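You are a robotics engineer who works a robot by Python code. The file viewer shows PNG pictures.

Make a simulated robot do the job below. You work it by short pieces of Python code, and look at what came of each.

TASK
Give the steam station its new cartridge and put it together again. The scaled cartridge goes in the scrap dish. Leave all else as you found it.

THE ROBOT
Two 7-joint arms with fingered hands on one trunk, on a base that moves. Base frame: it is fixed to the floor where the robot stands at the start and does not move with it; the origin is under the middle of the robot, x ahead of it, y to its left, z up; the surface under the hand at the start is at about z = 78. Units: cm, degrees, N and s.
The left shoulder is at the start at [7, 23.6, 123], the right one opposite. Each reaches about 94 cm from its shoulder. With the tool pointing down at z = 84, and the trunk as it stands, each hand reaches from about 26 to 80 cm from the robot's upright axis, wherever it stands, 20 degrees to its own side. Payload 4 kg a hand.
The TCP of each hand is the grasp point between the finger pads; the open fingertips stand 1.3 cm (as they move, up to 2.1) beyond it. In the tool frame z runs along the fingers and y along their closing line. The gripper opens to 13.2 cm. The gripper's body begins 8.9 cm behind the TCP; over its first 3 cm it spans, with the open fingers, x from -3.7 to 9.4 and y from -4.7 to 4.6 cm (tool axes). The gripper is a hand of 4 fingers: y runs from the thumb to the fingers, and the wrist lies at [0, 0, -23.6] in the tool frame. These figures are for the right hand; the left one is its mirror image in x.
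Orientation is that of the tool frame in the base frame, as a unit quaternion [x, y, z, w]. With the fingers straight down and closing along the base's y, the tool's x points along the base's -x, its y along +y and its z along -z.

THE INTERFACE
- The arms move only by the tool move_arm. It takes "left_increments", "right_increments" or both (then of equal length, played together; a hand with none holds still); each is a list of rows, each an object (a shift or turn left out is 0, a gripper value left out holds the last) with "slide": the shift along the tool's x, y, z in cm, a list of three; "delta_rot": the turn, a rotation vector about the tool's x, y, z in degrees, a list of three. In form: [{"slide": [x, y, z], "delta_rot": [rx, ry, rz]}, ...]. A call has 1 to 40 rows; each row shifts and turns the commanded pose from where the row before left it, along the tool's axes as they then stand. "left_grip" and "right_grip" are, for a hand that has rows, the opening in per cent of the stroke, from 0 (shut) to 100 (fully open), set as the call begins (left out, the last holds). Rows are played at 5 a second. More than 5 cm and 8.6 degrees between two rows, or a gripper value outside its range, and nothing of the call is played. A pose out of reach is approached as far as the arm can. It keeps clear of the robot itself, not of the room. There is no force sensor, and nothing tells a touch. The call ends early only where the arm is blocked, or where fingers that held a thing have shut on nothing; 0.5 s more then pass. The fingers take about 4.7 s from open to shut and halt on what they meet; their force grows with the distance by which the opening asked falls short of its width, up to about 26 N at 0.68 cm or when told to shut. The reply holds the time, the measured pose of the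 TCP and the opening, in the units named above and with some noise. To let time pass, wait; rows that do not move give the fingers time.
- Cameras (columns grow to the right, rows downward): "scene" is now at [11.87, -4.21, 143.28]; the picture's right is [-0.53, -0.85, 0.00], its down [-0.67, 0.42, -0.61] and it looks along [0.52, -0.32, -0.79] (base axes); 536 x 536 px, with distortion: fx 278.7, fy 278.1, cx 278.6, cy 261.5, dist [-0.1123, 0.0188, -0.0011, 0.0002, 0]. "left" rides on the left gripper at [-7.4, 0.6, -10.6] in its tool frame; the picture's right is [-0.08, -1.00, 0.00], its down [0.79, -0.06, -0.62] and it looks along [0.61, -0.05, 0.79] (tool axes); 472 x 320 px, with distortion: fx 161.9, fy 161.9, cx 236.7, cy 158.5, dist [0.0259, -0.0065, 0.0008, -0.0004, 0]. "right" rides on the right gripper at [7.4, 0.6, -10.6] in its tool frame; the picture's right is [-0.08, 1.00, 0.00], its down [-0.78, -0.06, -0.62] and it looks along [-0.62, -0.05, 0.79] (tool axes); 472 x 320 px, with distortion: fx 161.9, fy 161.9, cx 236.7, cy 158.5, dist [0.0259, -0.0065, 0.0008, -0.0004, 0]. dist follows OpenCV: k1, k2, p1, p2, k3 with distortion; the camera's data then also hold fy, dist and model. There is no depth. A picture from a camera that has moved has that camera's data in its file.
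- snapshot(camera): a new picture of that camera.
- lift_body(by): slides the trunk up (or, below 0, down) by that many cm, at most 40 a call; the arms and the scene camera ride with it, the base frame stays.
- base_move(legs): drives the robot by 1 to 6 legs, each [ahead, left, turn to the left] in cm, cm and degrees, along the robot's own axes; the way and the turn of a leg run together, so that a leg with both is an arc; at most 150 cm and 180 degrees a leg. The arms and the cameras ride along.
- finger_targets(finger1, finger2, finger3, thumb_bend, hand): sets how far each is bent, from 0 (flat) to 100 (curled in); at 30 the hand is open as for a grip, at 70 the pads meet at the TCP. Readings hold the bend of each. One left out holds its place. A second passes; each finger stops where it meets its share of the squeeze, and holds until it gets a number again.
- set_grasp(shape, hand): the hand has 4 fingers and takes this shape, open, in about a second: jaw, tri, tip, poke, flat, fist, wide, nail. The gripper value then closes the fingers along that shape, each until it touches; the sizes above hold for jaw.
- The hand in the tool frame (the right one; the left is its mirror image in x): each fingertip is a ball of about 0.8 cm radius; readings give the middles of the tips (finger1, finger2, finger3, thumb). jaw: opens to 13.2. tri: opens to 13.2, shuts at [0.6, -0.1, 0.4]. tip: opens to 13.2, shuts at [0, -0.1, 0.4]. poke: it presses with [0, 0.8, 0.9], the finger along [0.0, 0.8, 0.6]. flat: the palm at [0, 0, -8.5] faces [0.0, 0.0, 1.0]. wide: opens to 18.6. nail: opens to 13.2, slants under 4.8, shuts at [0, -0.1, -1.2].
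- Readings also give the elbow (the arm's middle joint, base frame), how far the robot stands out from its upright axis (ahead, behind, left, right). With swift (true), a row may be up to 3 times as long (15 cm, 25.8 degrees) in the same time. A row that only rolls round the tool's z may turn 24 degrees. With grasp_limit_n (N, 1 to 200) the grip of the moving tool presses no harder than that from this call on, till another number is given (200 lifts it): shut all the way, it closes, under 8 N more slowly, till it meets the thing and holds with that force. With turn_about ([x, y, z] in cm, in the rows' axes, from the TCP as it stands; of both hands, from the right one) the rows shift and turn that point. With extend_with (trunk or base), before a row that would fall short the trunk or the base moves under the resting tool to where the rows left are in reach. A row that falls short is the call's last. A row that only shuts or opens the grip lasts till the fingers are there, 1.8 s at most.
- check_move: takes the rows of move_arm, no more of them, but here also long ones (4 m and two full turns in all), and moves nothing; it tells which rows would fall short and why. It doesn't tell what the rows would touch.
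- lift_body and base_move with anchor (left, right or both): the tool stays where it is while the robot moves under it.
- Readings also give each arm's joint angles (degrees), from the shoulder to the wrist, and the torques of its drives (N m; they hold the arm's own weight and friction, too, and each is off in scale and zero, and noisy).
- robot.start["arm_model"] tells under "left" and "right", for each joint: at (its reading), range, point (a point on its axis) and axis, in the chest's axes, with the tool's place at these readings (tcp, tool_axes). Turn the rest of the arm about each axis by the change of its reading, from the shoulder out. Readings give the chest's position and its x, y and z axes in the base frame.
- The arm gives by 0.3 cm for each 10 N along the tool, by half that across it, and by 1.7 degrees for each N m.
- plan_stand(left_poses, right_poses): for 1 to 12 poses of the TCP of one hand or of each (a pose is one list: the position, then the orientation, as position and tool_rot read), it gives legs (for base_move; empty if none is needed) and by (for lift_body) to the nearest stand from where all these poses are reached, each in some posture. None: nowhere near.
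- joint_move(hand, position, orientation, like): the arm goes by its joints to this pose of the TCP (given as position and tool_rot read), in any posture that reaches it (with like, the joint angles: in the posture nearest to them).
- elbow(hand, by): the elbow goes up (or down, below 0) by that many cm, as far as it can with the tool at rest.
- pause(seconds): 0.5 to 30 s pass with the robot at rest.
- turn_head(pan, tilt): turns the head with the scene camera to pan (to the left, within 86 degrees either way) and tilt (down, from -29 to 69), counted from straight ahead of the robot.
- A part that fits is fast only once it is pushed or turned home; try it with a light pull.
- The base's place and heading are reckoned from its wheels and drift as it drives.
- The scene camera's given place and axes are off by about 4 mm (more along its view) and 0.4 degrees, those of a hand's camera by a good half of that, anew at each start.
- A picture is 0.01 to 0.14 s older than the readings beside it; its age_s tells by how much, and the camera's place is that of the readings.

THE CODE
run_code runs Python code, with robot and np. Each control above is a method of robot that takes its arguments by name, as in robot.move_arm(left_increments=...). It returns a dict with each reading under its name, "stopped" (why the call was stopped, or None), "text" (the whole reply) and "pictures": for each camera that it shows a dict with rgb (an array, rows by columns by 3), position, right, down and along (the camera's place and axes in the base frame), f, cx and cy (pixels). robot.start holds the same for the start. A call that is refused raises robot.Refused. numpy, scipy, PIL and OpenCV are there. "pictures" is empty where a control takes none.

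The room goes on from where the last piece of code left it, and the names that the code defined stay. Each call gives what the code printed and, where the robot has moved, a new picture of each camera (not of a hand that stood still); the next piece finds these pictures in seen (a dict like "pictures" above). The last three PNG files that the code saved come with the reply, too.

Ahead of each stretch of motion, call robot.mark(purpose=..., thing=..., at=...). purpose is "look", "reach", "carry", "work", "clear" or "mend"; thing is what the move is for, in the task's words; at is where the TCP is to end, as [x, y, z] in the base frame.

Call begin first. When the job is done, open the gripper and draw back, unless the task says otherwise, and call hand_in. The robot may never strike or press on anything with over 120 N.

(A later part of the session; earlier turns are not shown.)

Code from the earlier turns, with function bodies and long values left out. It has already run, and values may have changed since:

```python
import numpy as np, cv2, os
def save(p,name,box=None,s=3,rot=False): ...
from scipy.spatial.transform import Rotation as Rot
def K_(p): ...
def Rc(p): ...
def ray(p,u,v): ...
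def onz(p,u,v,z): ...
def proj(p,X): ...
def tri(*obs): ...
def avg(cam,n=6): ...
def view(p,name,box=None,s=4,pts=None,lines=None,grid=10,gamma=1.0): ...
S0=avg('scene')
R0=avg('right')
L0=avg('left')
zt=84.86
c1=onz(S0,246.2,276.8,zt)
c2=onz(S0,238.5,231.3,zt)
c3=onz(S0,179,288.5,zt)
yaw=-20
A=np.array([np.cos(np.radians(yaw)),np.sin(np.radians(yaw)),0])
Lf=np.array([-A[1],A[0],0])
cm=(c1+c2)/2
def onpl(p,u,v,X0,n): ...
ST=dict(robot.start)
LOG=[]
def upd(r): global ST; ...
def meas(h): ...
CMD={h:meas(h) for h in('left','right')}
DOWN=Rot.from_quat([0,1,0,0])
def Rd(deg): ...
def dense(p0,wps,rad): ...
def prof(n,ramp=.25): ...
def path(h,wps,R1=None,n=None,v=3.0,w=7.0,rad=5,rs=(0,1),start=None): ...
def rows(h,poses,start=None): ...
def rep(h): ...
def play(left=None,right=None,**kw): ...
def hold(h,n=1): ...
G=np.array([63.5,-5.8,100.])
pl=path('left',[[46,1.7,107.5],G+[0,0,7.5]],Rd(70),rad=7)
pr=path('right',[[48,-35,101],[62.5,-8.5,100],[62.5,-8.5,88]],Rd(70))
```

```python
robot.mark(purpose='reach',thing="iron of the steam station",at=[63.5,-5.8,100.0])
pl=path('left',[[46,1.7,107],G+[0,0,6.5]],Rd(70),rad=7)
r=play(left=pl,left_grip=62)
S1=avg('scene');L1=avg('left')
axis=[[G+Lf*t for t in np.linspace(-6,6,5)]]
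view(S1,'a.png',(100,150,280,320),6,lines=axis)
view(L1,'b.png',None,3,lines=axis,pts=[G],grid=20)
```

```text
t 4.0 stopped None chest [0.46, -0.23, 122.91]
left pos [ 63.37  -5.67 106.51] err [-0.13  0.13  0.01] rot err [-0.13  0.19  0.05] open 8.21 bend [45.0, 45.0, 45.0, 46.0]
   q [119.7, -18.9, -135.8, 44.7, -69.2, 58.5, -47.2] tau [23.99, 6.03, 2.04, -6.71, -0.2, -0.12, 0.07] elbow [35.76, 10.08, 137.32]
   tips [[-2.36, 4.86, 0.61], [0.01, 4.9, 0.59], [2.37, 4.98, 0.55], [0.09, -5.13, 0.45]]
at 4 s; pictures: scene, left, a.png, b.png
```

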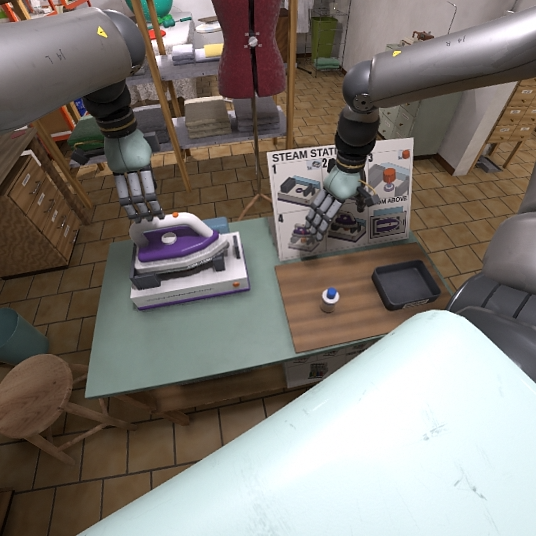

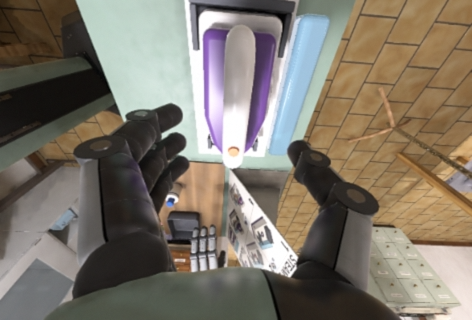

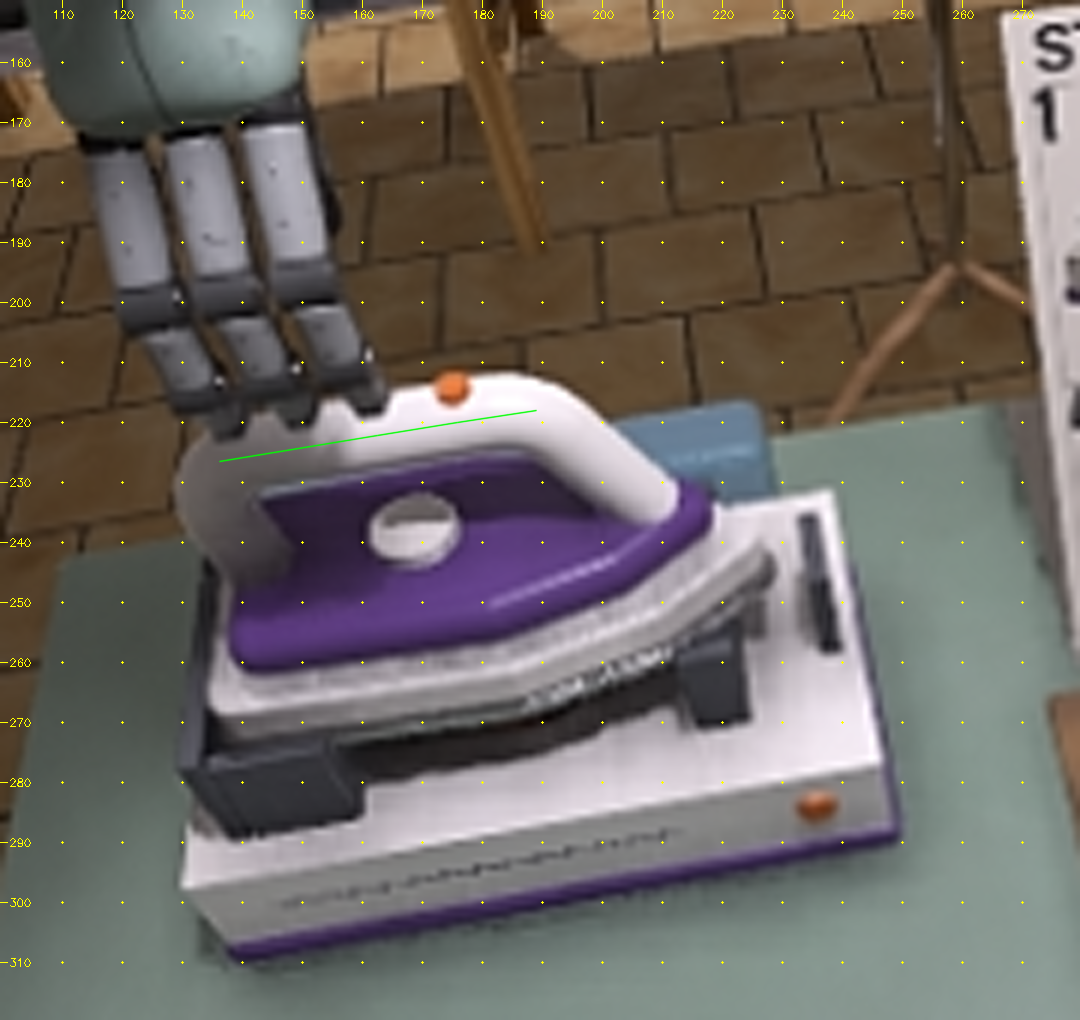

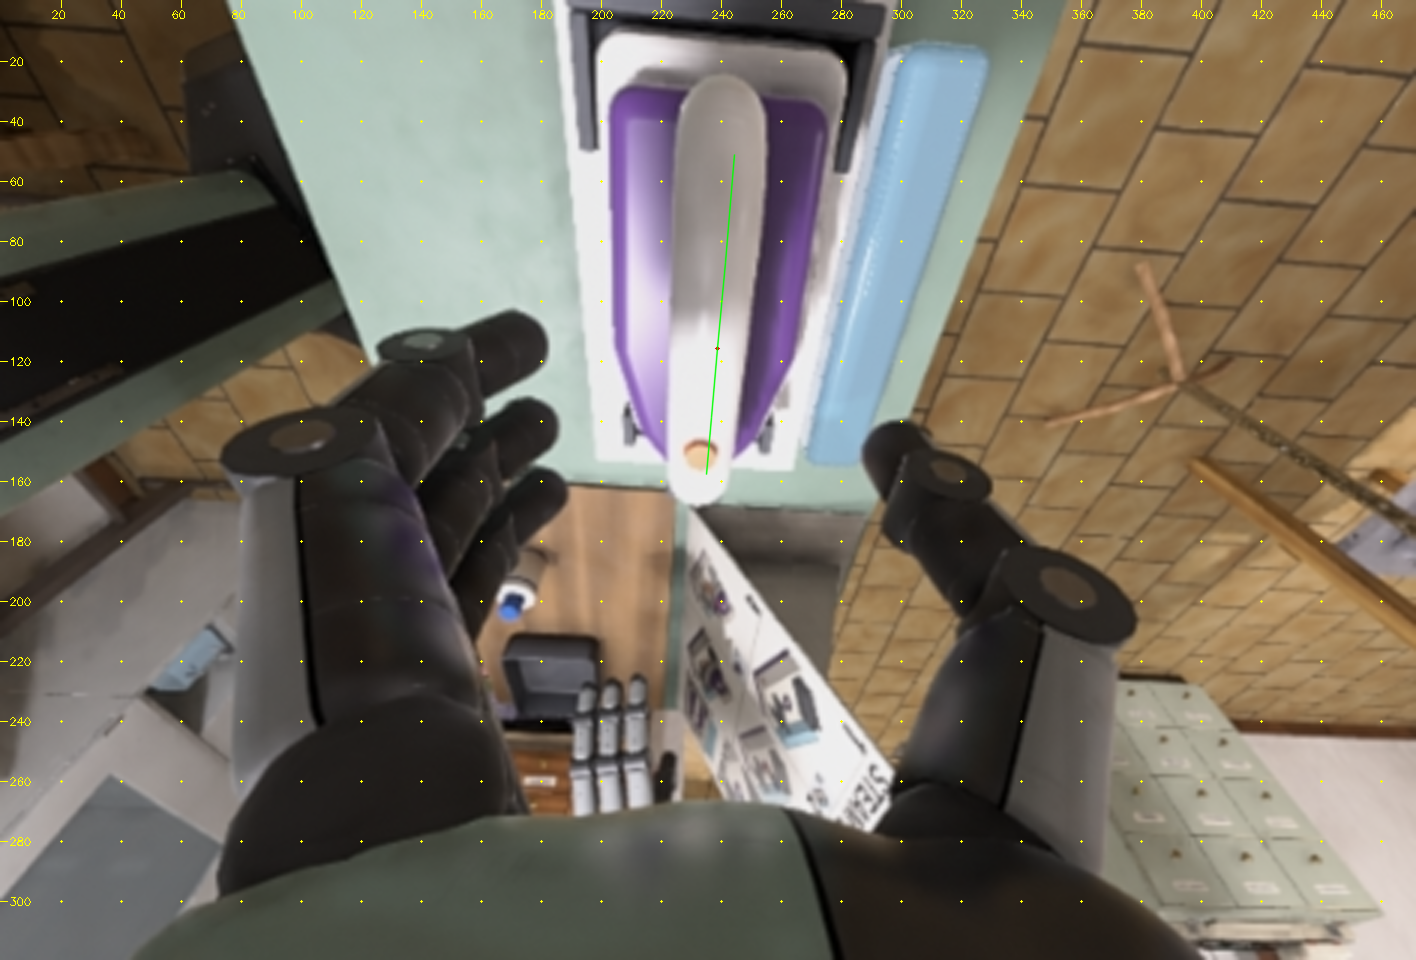

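```python
def sf(X): X=np.array(X); return np.array([(X-cm)@A,(X-cm)@Lf,X[2]])
def fs(a,l,z): X=cm+a*A+l*Lf; X[2]=z; return X
X,e=tri((S1,175.2,213.8),(L1,233,151.3));print('btn',X,e,sf(X))
for uv in[(239.6,50),(236.6,100),(234.3,135)]: print(sf(onz(L1,*uv,100.2)))
print('width',np.linalg.norm(onz(L1,223,99,100.2)-onz(L1,250,101,100.2)))
p,R=meas('left')
for nm,uv,x in[('pip',(100,145),-3.4),('dip',(141,114),-3.3),('tip',(170,114),-2.33),('tpip',(355,196),-1.2),('tdip',(314,157),-1.1),('ttip',(298,151),0)]:
    print(nm,R.inv().apply(onpl(L1,*uv,p+R.apply([x,0,0]),R.apply([1,0,0]))-p))
print('corners',sf(onz(L1,198.5,153,84.86)),sf(onz(L1,264,156,84.86)),sf(onz(S1,130,297.7,84.86)))
print(tri((S1,246.2,276.8),(L1,198.5,153)),tri((S1,238.5,231.3),(L1,264,156)))
view(L1,'a.png',(170,0,340,175),7)
view(S1,'b.png',(120,225,250,315),10)
```

```text
btn [ 61.96  -8.94 102.09] [0.02, 0.02] [ -0.41  13.1  102.09]
[ -0.48  22.62 100.2 ]
[ -0.41  18.32 100.2 ]
[ -0.37  14.17 100.2 ]
width 2.813599118688289
pip [-3.4   5.57 -5.44]
dip [-3.3   5.55 -2.2 ]
tip [-2.33  4.95  0.25]
tpip [-1.2  -5.82 -5.41]
tdip [-1.1  -5.03 -2.14]
ttip [ 0.   -4.97  0.09]
corners [-8.49 -0.43 84.86] [ 7.84 -0.06 84.86] [-8.49 29.33 84.86]
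(array([ 49.94, -18.55,  85.28]), [0.06, 0.06]) (array([ 65.24, -24.07,  85.05]), [0.09, 0.09])
at 4 s; pictures: a.png, b.png
```

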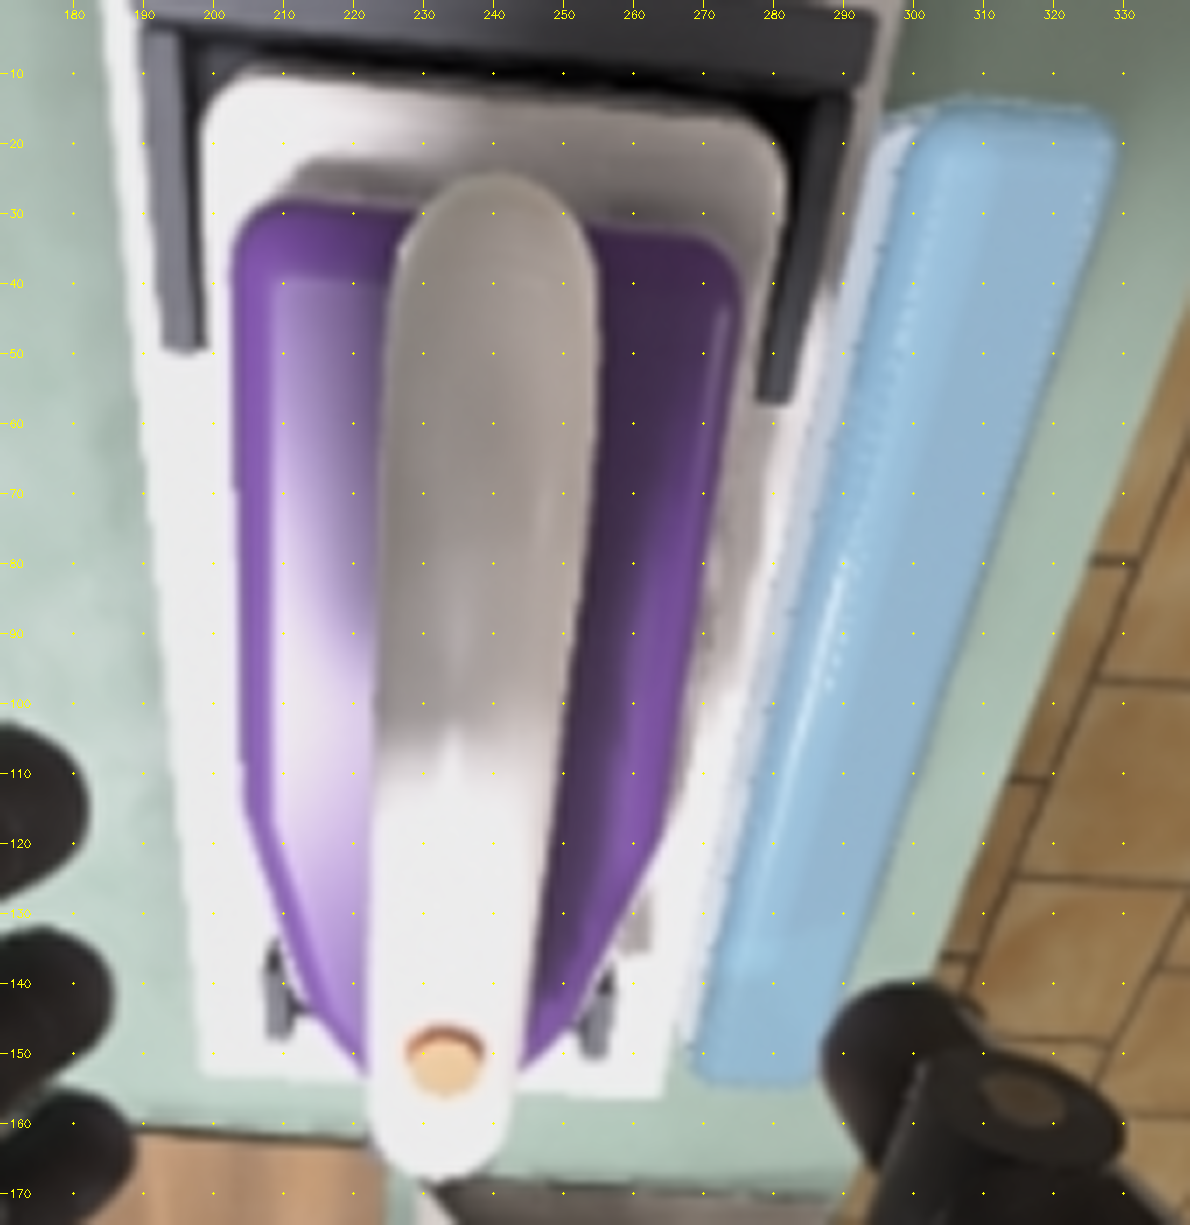

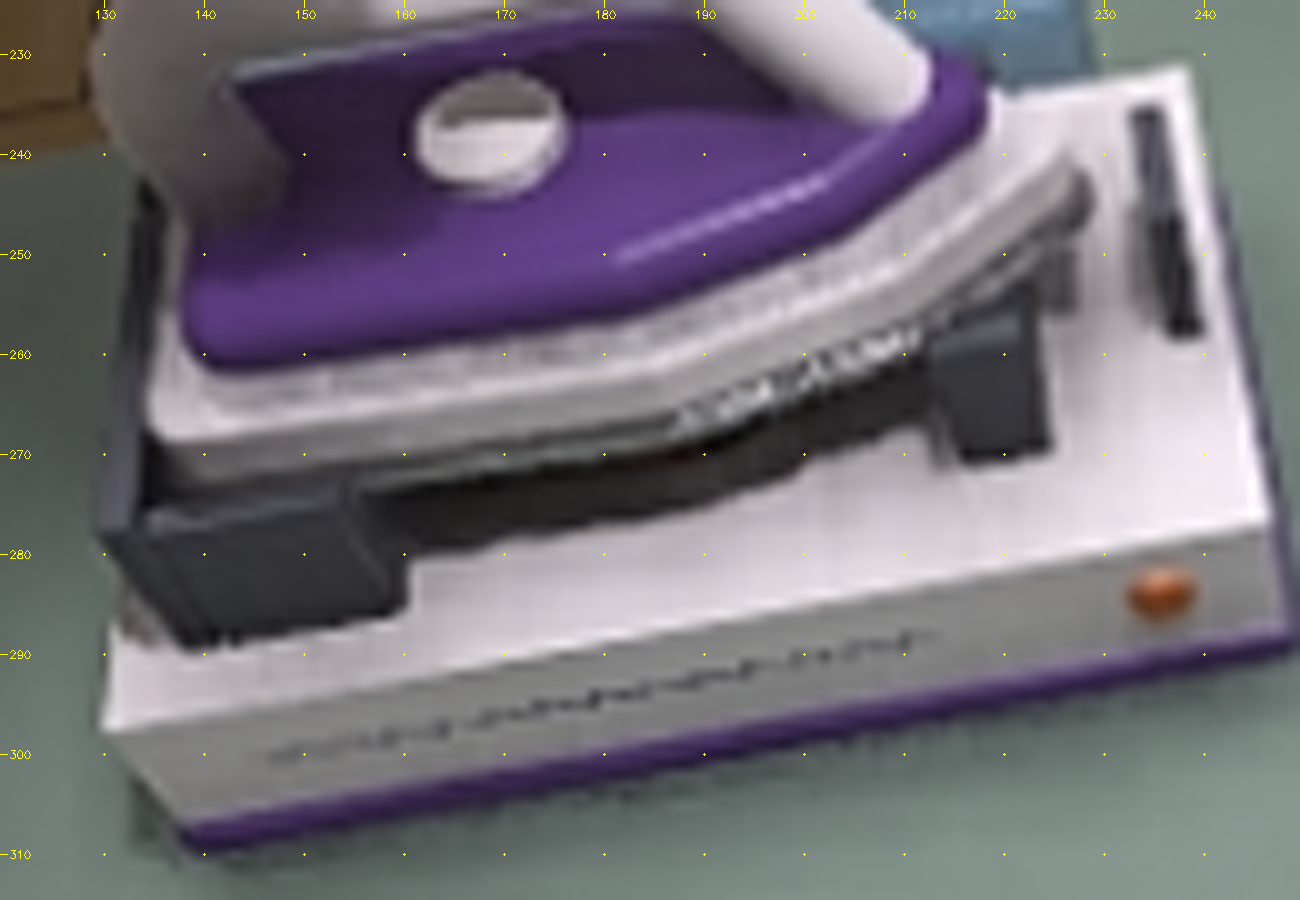

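```python
GI=fs(-0.5,16.9,99.6)-np.array([-0.1,0.1,0])
r=play(left=path('left',[GI],v=2.0),left_grip=42)
L2=avg('left',3)
r=play(left=hold('left',1),left_grip=0)
L3=avg('left');S3=avg('scene')
view(L3,'a.png',None,3,grid=20)
view(S3,'b.png',(100,150,280,320),6)
```

```text
t 5.5 stopped None chest [0.46, -0.25, 122.91]
left pos [62.95 -5.28 99.57] err [-0.32  0.15 -0.03] rot err [-0.06 -0.32  0.05] open 5.5 bend [53.0, 53.0, 53.0, 53.0]
   q [113.7, -14.0, -129.2, 51.8, -66.7, 45.1, -42.6] tau [23.76, 3.98, 3.27, -5.91, -0.07, 0.0, 0.0] elbow [38.13, 12.89, 134.44]
   tips [[-2.29, 3.57, 0.58], [0.09, 3.52, 0.57], [2.32, 3.57, 0.63], [0.0, -3.63, 0.3]]
t 8.2 stopped None chest [0.49, -0.29, 122.98]
left pos [63.02 -5.31 99.51] err [-0.25  0.12 -0.09] rot err [-0.16  0.03 -0.11] open 1.94 bend [66.0, 66.0, 66.0, 63.0]
   q [113.7, -14.0, -129.1, 51.9, -66.7, 45.1, -42.6] tau [28.94, 5.57, 4.96, -6.94, -0.3, 0.08, 0.03] elbow [38.13, 12.89, 134.44]
   tips [[-2.32, 1.49, 0.52], [-0.01, 1.51, 0.5], [2.4, 1.49, 0.49], [0.01, -2.11, 0.24]]
at 8 s; pictures: scene, left, a.png, b.png
```

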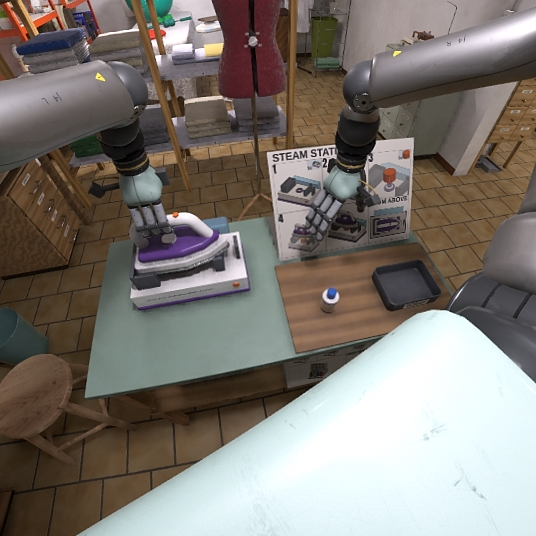

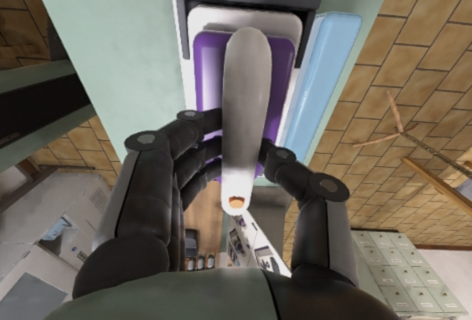

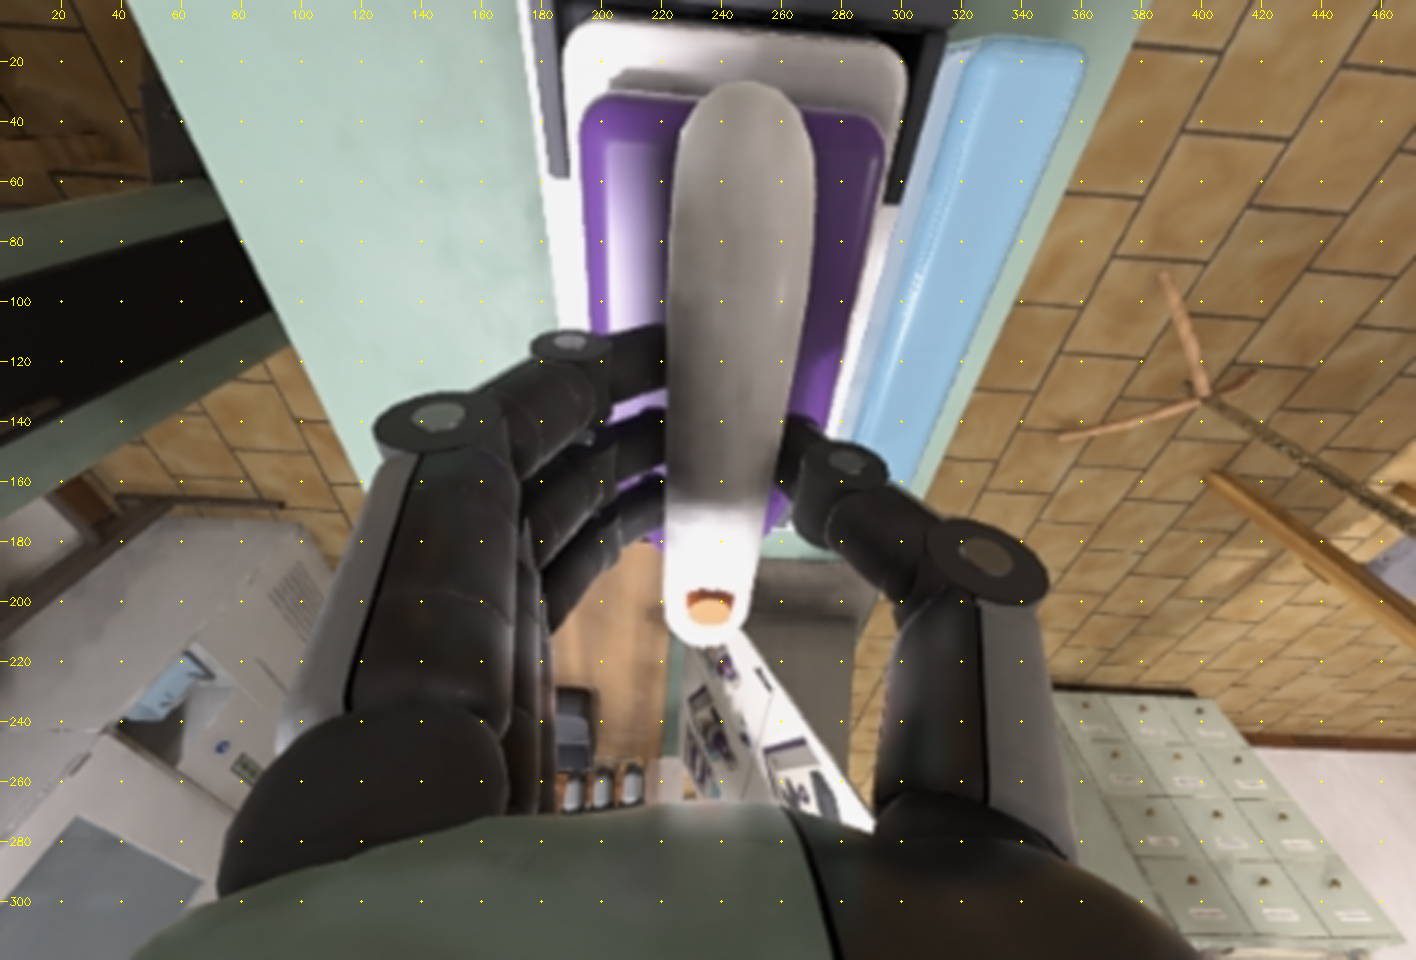

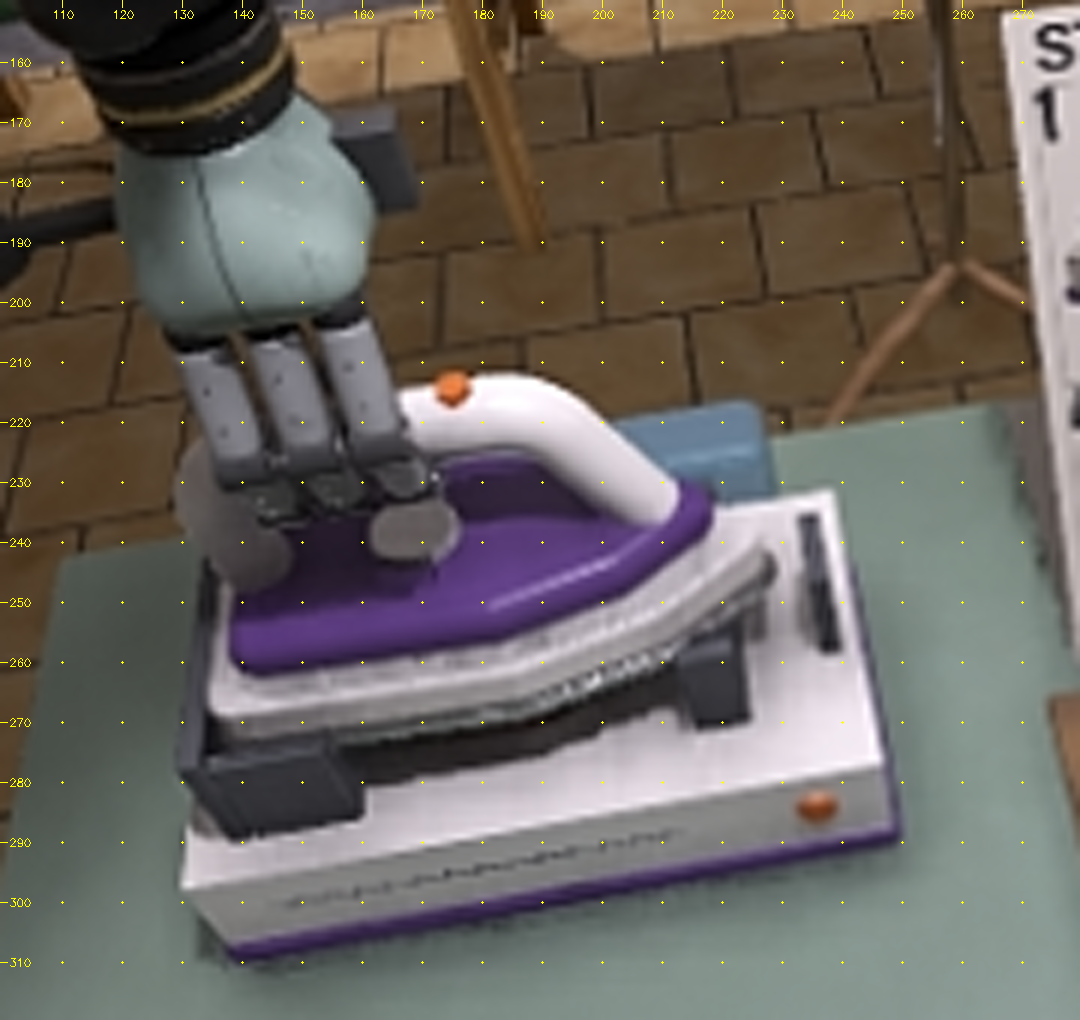

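```python
IRON_MEAS=meas('left'); IRON_CMD=CMD['left']
PARK=fs(-17.5,27,104.5); print(PARK)
robot.mark(purpose='carry',thing='iron of the steam station',at=[float(x) for x in PARK])
r=play(left=path('left',[GI+[0,0,4.5]],n=6))
L4=avg('left');S4=avg('scene')
view(L4,'a.png',None,3,grid=20)
view(S4,'b.png',(100,150,280,320),6)
```

```text
[ 50.65   9.97 104.5 ]
t 10.5 stopped None chest [0.52, -0.3, 122.98]
left pos [ 63.17  -5.37 104.15] err [-0.1   0.06  0.05] rot err [ 0.07 -0.09 -0.11] open 1.93 bend [66.0, 66.0, 66.0, 63.0]
   q [118.1, -15.6, -130.9, 49.7, -69.0, 51.1, -45.0] tau [29.42, 7.14, 4.45, -8.5, -0.04, -0.11, 0.06] elbow [37.03, 12.17, 136.62]
   tips [[-2.32, 1.49, 0.52], [-0.01, 1.51, 0.5], [2.4, 1.49, 0.49], [0.01, -2.11, 0.24]]
at 10 s; pictures: scene, left, a.png, b.png
```

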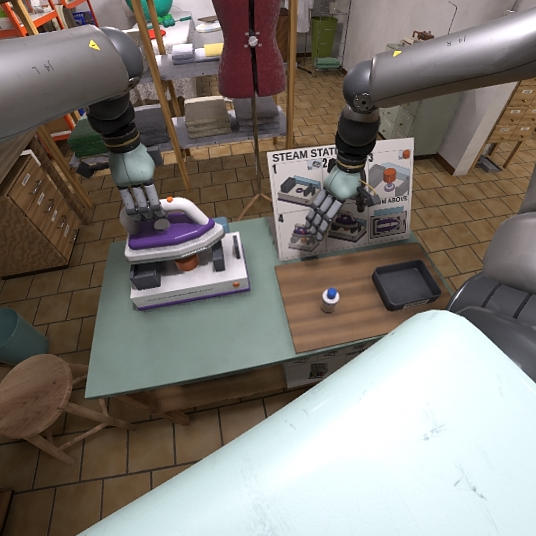

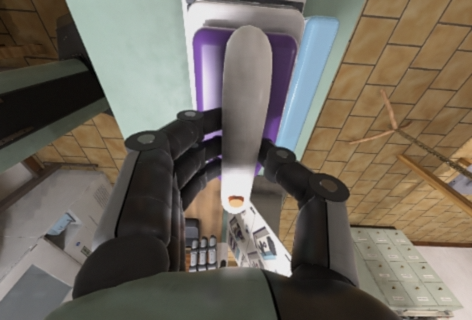

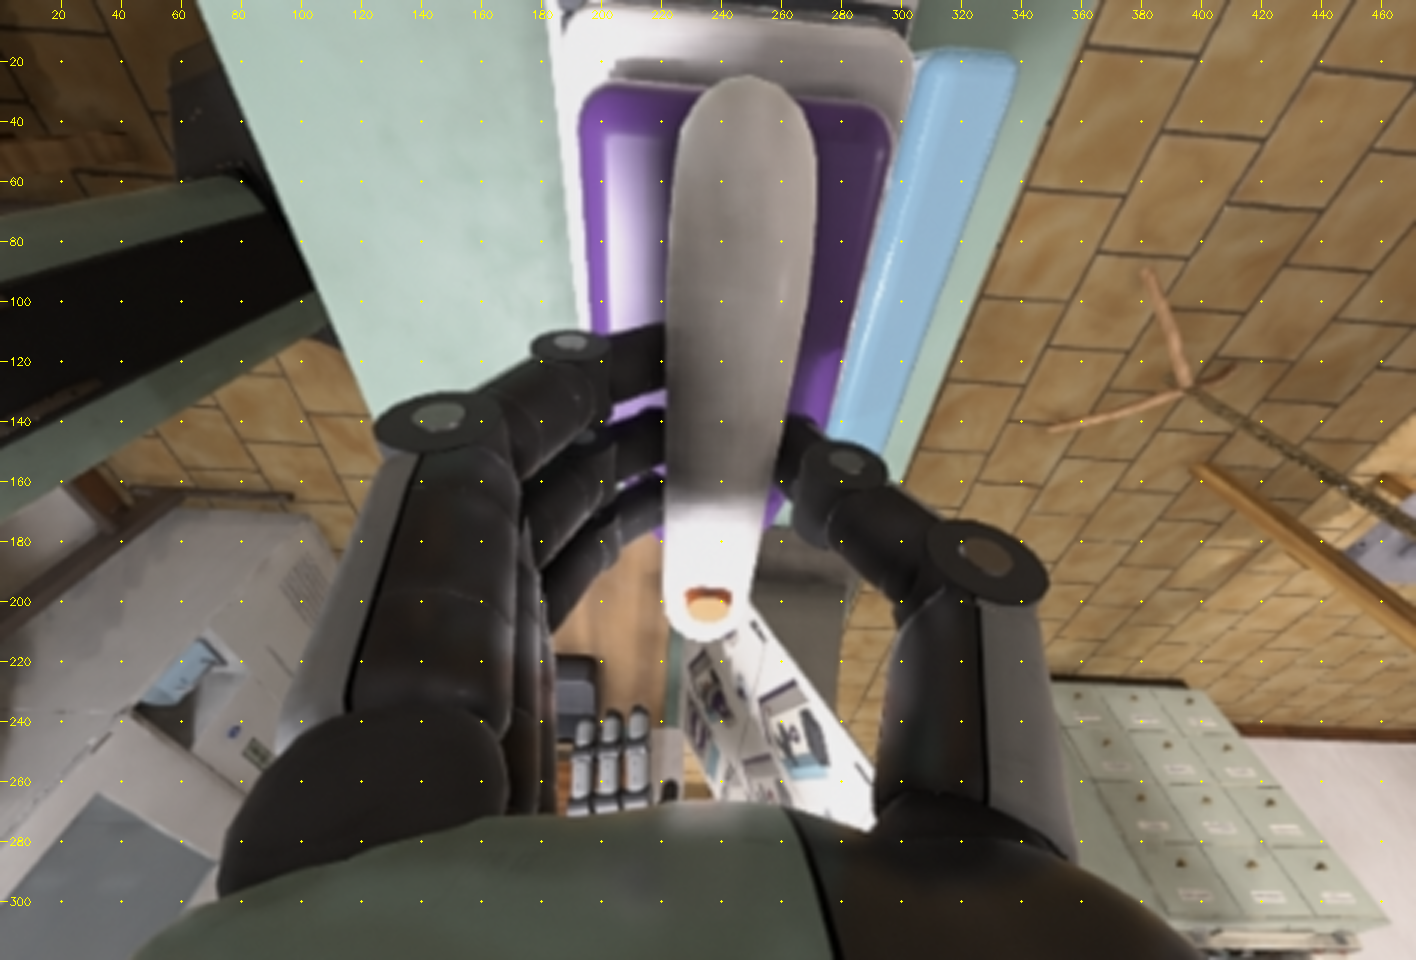

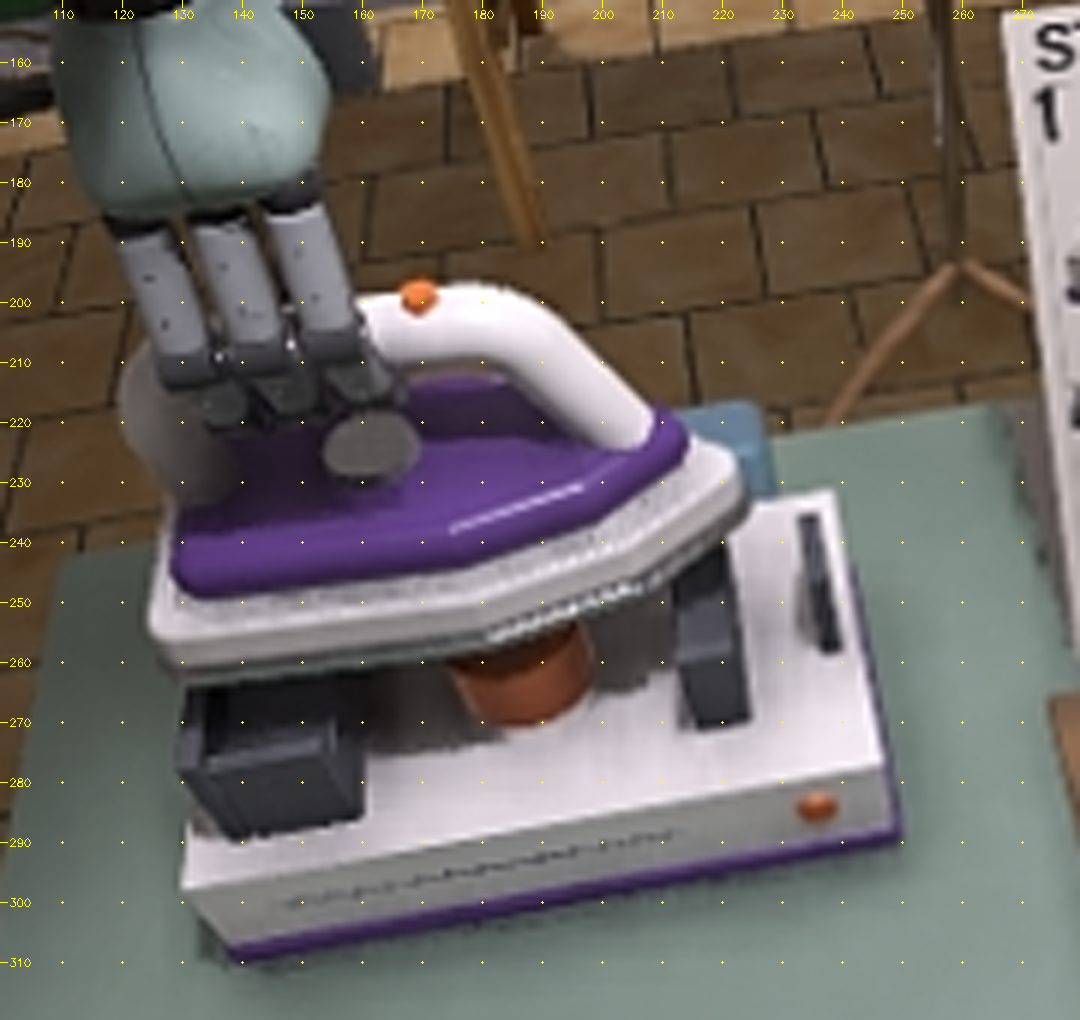

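```python
from scipy.optimize import least_squares
AM=robot.start['arm_model']
def fk(h,q,full=False):
    m=AM[h]; R=np.eye(3); t=np.zeros(3); pts=[]
    for i in range(7):
        ax=np.array(m['axis'][i]);ax=ax/np.linalg.norm(ax);pt=np.array(m['point'][i])
        pts.append(R@pt+t)
        Ri=Rot.from_rotvec(ax*np.radians(q[i]-m['at'][i])).as_matrix(); ti=pt-Ri@pt
        t=R@ti+t;R=R@Ri
    C=np.array(ST['chest axes']).T; c=np.array(ST['chest position'])
    p=C@(R@np.array(m['tcp'])+t)+c; Q=C@R@np.array(m['tool_axes']).T
    if full: return p,Rot.from_matrix(Q),np.array([C@x+c for x in pts])
    return p,Rot.from_matrix(Q)
print(fk('left',ST['left_joint angles'])[0],ST['left_position'])
def ik(h,p,R,q0,reg=0.003,m=3):
    rg=np.array(AM[h]['range']); q0=np.clip(q0,rg[:,0]+m+.1,rg[:,1]-m-.1)
    def f(q):
        a,B=fk(h,q); return np.r_[a-p,(B*R.inv()).as_rotvec(degrees=True)*.3,reg*(q-q0)]
    s=least_squares(f,q0,bounds=(rg[:,0]+m,rg[:,1]-m),max_nfev=60); return s.x,np.linalg.norm(s.fun[:6])
capb=onz(S4,188,271,85.1);print(sf(capb),sf(onz(S4,176,262,85.1)),sf(onz(S4,198.5,259,85.1)))
CAP=fs(-0.4,14.5,88);print(CAP)
rng=np.random.default_rng(0);rg=np.array(AM['right']['range'])
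for nm,p in(('cap',CAP),('new',np.array([34.5,-33.3,86.5])),('dish',np.array([28,-55,88.])),('start',meas('right')[0])):
    sols=[]
    for i in range(14):
        q0=np.array(ST['right_joint angles']) if i==0 else rng.uniform(rg[:,0],rg[:,1])
        q,e=ik('right',p,Rd(70 if nm!='start' else 0),q0)
        if e<.1 or i==0: sols.append((q,e))
    print(nm)
    for q,e in sorted(sols,key=lambda s:s[0][0]): print('  ',q.round(0),round(e,2),fk('right',q,True)[2][3])
```

```text
[ 62.64  -5.24 104.3 ] [63.17, -5.37, 104.15]
[-3.37 14.59 85.1 ] [ 0.31 17.76 85.1 ] [ 0.07 11.73 85.1 ]
[62.45 -7.62 88.  ]
cap
   [-63. 144.  45. 107. -32.   7.   0.] 10.75 [ 34.36 -42.32 134.3 ]
   [  92.   10. -101.   62.  -81.    7.  -18.] 0.02 [ 41.87 -26.72 123.4 ]
   [  92.   10. -101.   62.  -81.    7.  -18.] 0.01 [ 41.87 -26.7  123.4 ]
   [  92.   10. -101.   62.  -81.    7.  -18.] 0.01 [ 41.87 -26.7  123.4 ]
   [  92.   10. -101.   62.  -81.    7.  -18.] 0.01 [ 41.87 -26.69 123.41]
new
   [-42. 127.  14. 136. -48.  -3.  -7.] 0.0 [ 23.63 -51.08 136.91]
   [ 125.   67. -144.  136.  -66.   -6.   -9.] 0.01 [ 20.93 -55.04 129.53]
   [125. -15. 144. 137.  37.  -2.   7.] 0.01 [ 36.43 -16.43 140.45]
   [125. -15. 144. 137.  37.  -2.   7.] 0.01 [ 36.43 -16.43 140.45]
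dish
   [-16. 136. -44. 123. -17.  13. -42.] 0.01 [ 15.72 -49.55 144.74]
   [-12. 133. -44. 122. -22.  12. -43.] 0.01 [ 13.96 -50.66 144.  ]
   [ -1. 125. -44. 122. -35.  10. -47.] 0.01 [  9.73 -53.27 141.27]
   [ 21. 115. -51. 121. -54.   7. -52.] 0.01 [  4.58 -56.18 135.38]
   [ 34. 111. -58. 120. -62.   4. -55.] 0.01 [  2.84 -57.05 132.19]
   [ 81. 107. -90. 118. -81.  -2. -58.] 0.0 [  0.34 -57.88 123.97]
start
   [-36. 123.  21. 110. -63.  19.  41.] 0.01 [ 21.25 -52.04 137.57]
   [-33. 127.  16. 110. -58.  20.  42.] 0.0 [ 21.55 -50.94 139.28]
   [-30. 144.  -3. 113. -33.  26.  51.] 0.01 [ 23.77 -44.26 145.69]
   [-30. 144.  -3. 113. -33.  26.  51.] 0.01 [ 23.76 -44.26 145.7 ]
   [104. -19. 100. 107.  81.  11.  92.] 0.0 [ 40.21 -15.48 130.38]
   [ 126.   68. -129.  107.  -81.   11.   36.] 0.01 [ 20.81 -54.91 130.38]
   [ 126.   68. -129.  107.  -81.   11.   36.] 0.0 [ 20.81 -54.9  130.39]
   [ 126.   68. -129.  107.  -81.   11.   36.] 0.0 [ 20.81 -54.9  130.39]
   [138.   1. 144. 113.  26.  28.  74.] 0.01 [ 32.41 -26.29 146.86]
at 10 s; pictures: none, as the robot has not moved
```

```python
import time
t0=time.time()
q70=list(Rd(70).as_quat())
keys={'cap':CAP,'capup':CAP+[0,0,12],'mid':np.array([45,-28,100.]),'new':np.array([34.5,-33.3,86.5]),'newup':np.array([34.5,-33.3,94]),'dish':np.array([29,-54,87.]),'dishup':np.array([29,-54,96.])}
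print(robot.plan_stand(right_poses=[[float(x) for x in list(p)+q70] for p in keys.values()])['text'])
def margin(q,h='right'):
    rg=np.array(AM[h]['range']); return np.min(np.minimum(q-rg[:,0],rg[:,1]-q))
for dz in(0,10,15,20):
    print('dz',dz)
    for nm,p in keys.items():
        out=[]
        for q0 in([40,50,-70,110,-70,0,0],[110,40,-125,100,-70,10,0]):
            q,e=ik('right',p-[0,0,dz],Rd(70),np.array(q0,float)); out.append(f'{q.round(0)} e{e:.1f}')
        print('  ',nm,*out)
print(time.time()-t0)
```

```text
legs: [[0.0, 15.0, 0.0]]
by: 0.0
dz 0
   cap [  92.   10. -101.   62.  -81.    7.  -18.] e0.0 [ 102.    7. -123.   68.  -65.   22.   -7.] e0.0
   capup [ 109.    9. -111.   66.  -81.   25.  -14.] e0.0 [ 114.    7. -120.   69.  -73.   32.  -10.] e0.0
   mid [ 124.   54. -117.  121.  -81.   17.   -6.] e0.0 [ 126.   53. -120.  121.  -79.   18.   -6.] e0.0
   new [  92.   75. -104.  135.  -81.   -8.  -11.] e0.0 [ 114.   71. -130.  135.  -73.   -7.  -10.] e0.0
   newup [ 129.   73. -129.  140.  -81.    6.   -6.] e0.0 [ 129.   73. -129.  140.  -81.    6.   -6.] e0.0
   dish [ 46. 106. -66. 119. -69.   1. -54.] e0.0 [ 86. 104. -96. 118. -81.  -4. -57.] e0.0
   dishup [ 48. 111. -52. 122. -81.  11. -53.] e0.0 [ 48. 111. -52. 122. -81.  10. -53.] e0.0
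dz 10
   cap [ 77.   7. -93.  50. -79.  -7. -28.] e0.0 [  92.    4. -127.   60.  -58.   19.   -9.] e0.0
   capup [  95.   10. -103.   63.  -81.   10.  -17.] e0.0 [ 104.    7. -122.   69.  -66.   24.   -7.] e0.0
   mid [ 100.   56. -105.  118.  -81.    1.   -8.] e0.0 [ 115.   52. -125.  120.  -69.    5.   -6.] e0.0
   new [ 45.  71. -70. 124. -79. -24. -22.] e0.0 [ 101.   65. -138.  126.  -55.  -17.  -16.] e0.0
   newup [ 78.  75. -94. 133. -81. -12. -13.] e0.0 [ 111.   70. -132.  133.  -69.  -10.  -11.] e0.0
   dish [ 38.  98. -73. 112. -54.  -6. -57.] e0.0 [  98.  100. -125.  110.  -65.  -10.  -61.] e0.0
   dishup [ 46. 106. -67. 119. -67.  -0. -54.] e0.0 [  92.  104. -102.  117.  -81.   -5.  -57.] e0.0
dz 15
   cap [ 74.   4. -97.  43. -73.  -5. -31.] e0.0 [  86.    1. -130.   54.  -54.   19.   -9.] e0.0
   capup [ 87.  10. -98.  59. -81.   2. -20.] e0.0 [  99.    6. -124.   66.  -63.   21.   -7.] e0.0
   mid [ 86.  56. -98. 115. -81.  -6. -11.] e0.0 [ 109.   50. -128.  117.  -64.    0.   -7.] e0.0
   new [ 42.  68. -74. 117. -71. -28. -28.] e0.0 [  94.   60. -140.  119.  -47.  -19.  -19.] e0.0
   newup [ 51.  72. -72. 127. -81. -21. -19.] e0.0 [ 104.   67. -136.  128.  -60.  -15.  -15.] e0.0
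   dish [ 34.  93. -76. 106. -48.  -8. -60.] e0.0 [  96.   94. -134.  106.  -52.  -10.  -62.] e0.0
   dishup [ 41. 102. -71. 115. -60.  -4. -56.] e0.0 [ 100.  103. -118.  114.  -74.   -9.  -60.] e0.0
dz 20
   cap [  72.   -2. -108.   33.  -65.    4.  -32.] e0.0 [  80.   -3. -136.   44.  -49.   22.  -10.] e0.0
   capup [ 79.   8. -91.  52. -81.  -7. -26.] e0.0 [  94.    5. -126.   62.  -59.   19.   -8.] e0.0
   mid [ 73.  55. -89. 110. -81. -14. -16.] e0.0 [ 102.   48. -130.  113.  -59.   -4.   -9.] e0.0
   new [ 39.  65. -78. 110. -62. -30. -35.] e0.0 [  86.   55. -141.  112.  -39.  -20.  -22.] e0.0
   newup [ 44.  69. -72. 121. -75. -26. -25.] e0.0 [  97.   63. -139.  123.  -51.  -18.  -18.] e0.0
   dish [ 31.  87. -79.  99. -43. -10. -62.] e0.0 [  92.   85. -144.  100.  -38.   -8.  -59.] e0.0
   dishup [ 37.  97. -74. 111. -53.  -7. -58.] e0.0 [  97.   99. -126.  110.  -62.  -11.  -61.] e0.0
2.27274489402771
at 10 s; pictures: scene
```

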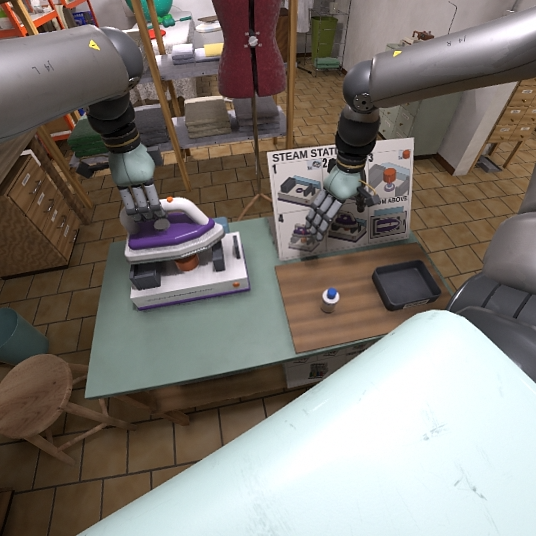

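```python
PARK=fs(-16,33,104.1); print(PARK)
pl=path('left',[PARK],v=2.6)
c=robot.check_move(left_increments=rows('left',pl))['text'];print(c)
if 'every row' in c:
    robot.mark(purpose='carry',thing='iron of the steam station',at=[float(x) for x in PARK])
    r=play(left=pl)
    L5=avg('left');S5=avg('scene',10);R5=avg('right')
    view(L5,'a.png',None,3,grid=20)
    view(S5,'b.png',(120,205,260,315),9)
```

```text
[ 54.12  15.1  104.1 ]
every row is in reach
left fingertips at the last pose, as now bent (base frame): [[53.3, 17.9, 103.5], [52.6, 15.7, 103.5], [51.8, 13.5, 103.5], [55.9, 14.5, 103.7]]
t 13.8 stopped None chest [0.61, -0.07, 123.04]
left pos [ 54.03  15.11 104.14] err [-0.09  0.01  0.04] rot err [ 0.07 -0.09 -0.11] open 1.93 bend [66.0, 66.0, 66.0, 63.0]
   q [126.7, 26.1, -120.8, 100.1, -71.3, 29.4, -40.0] tau [25.28, -0.34, 9.74, -5.58, -0.06, -0.06, 0.03] elbow [33.76, 36.13, 141.04]
   tips [[-2.32, 1.49, 0.52], [-0.01, 1.51, 0.5], [2.4, 1.49, 0.49], [0.01, -2.11, 0.24]]
at 14 s; pictures: scene, left, a.png, b.png
```

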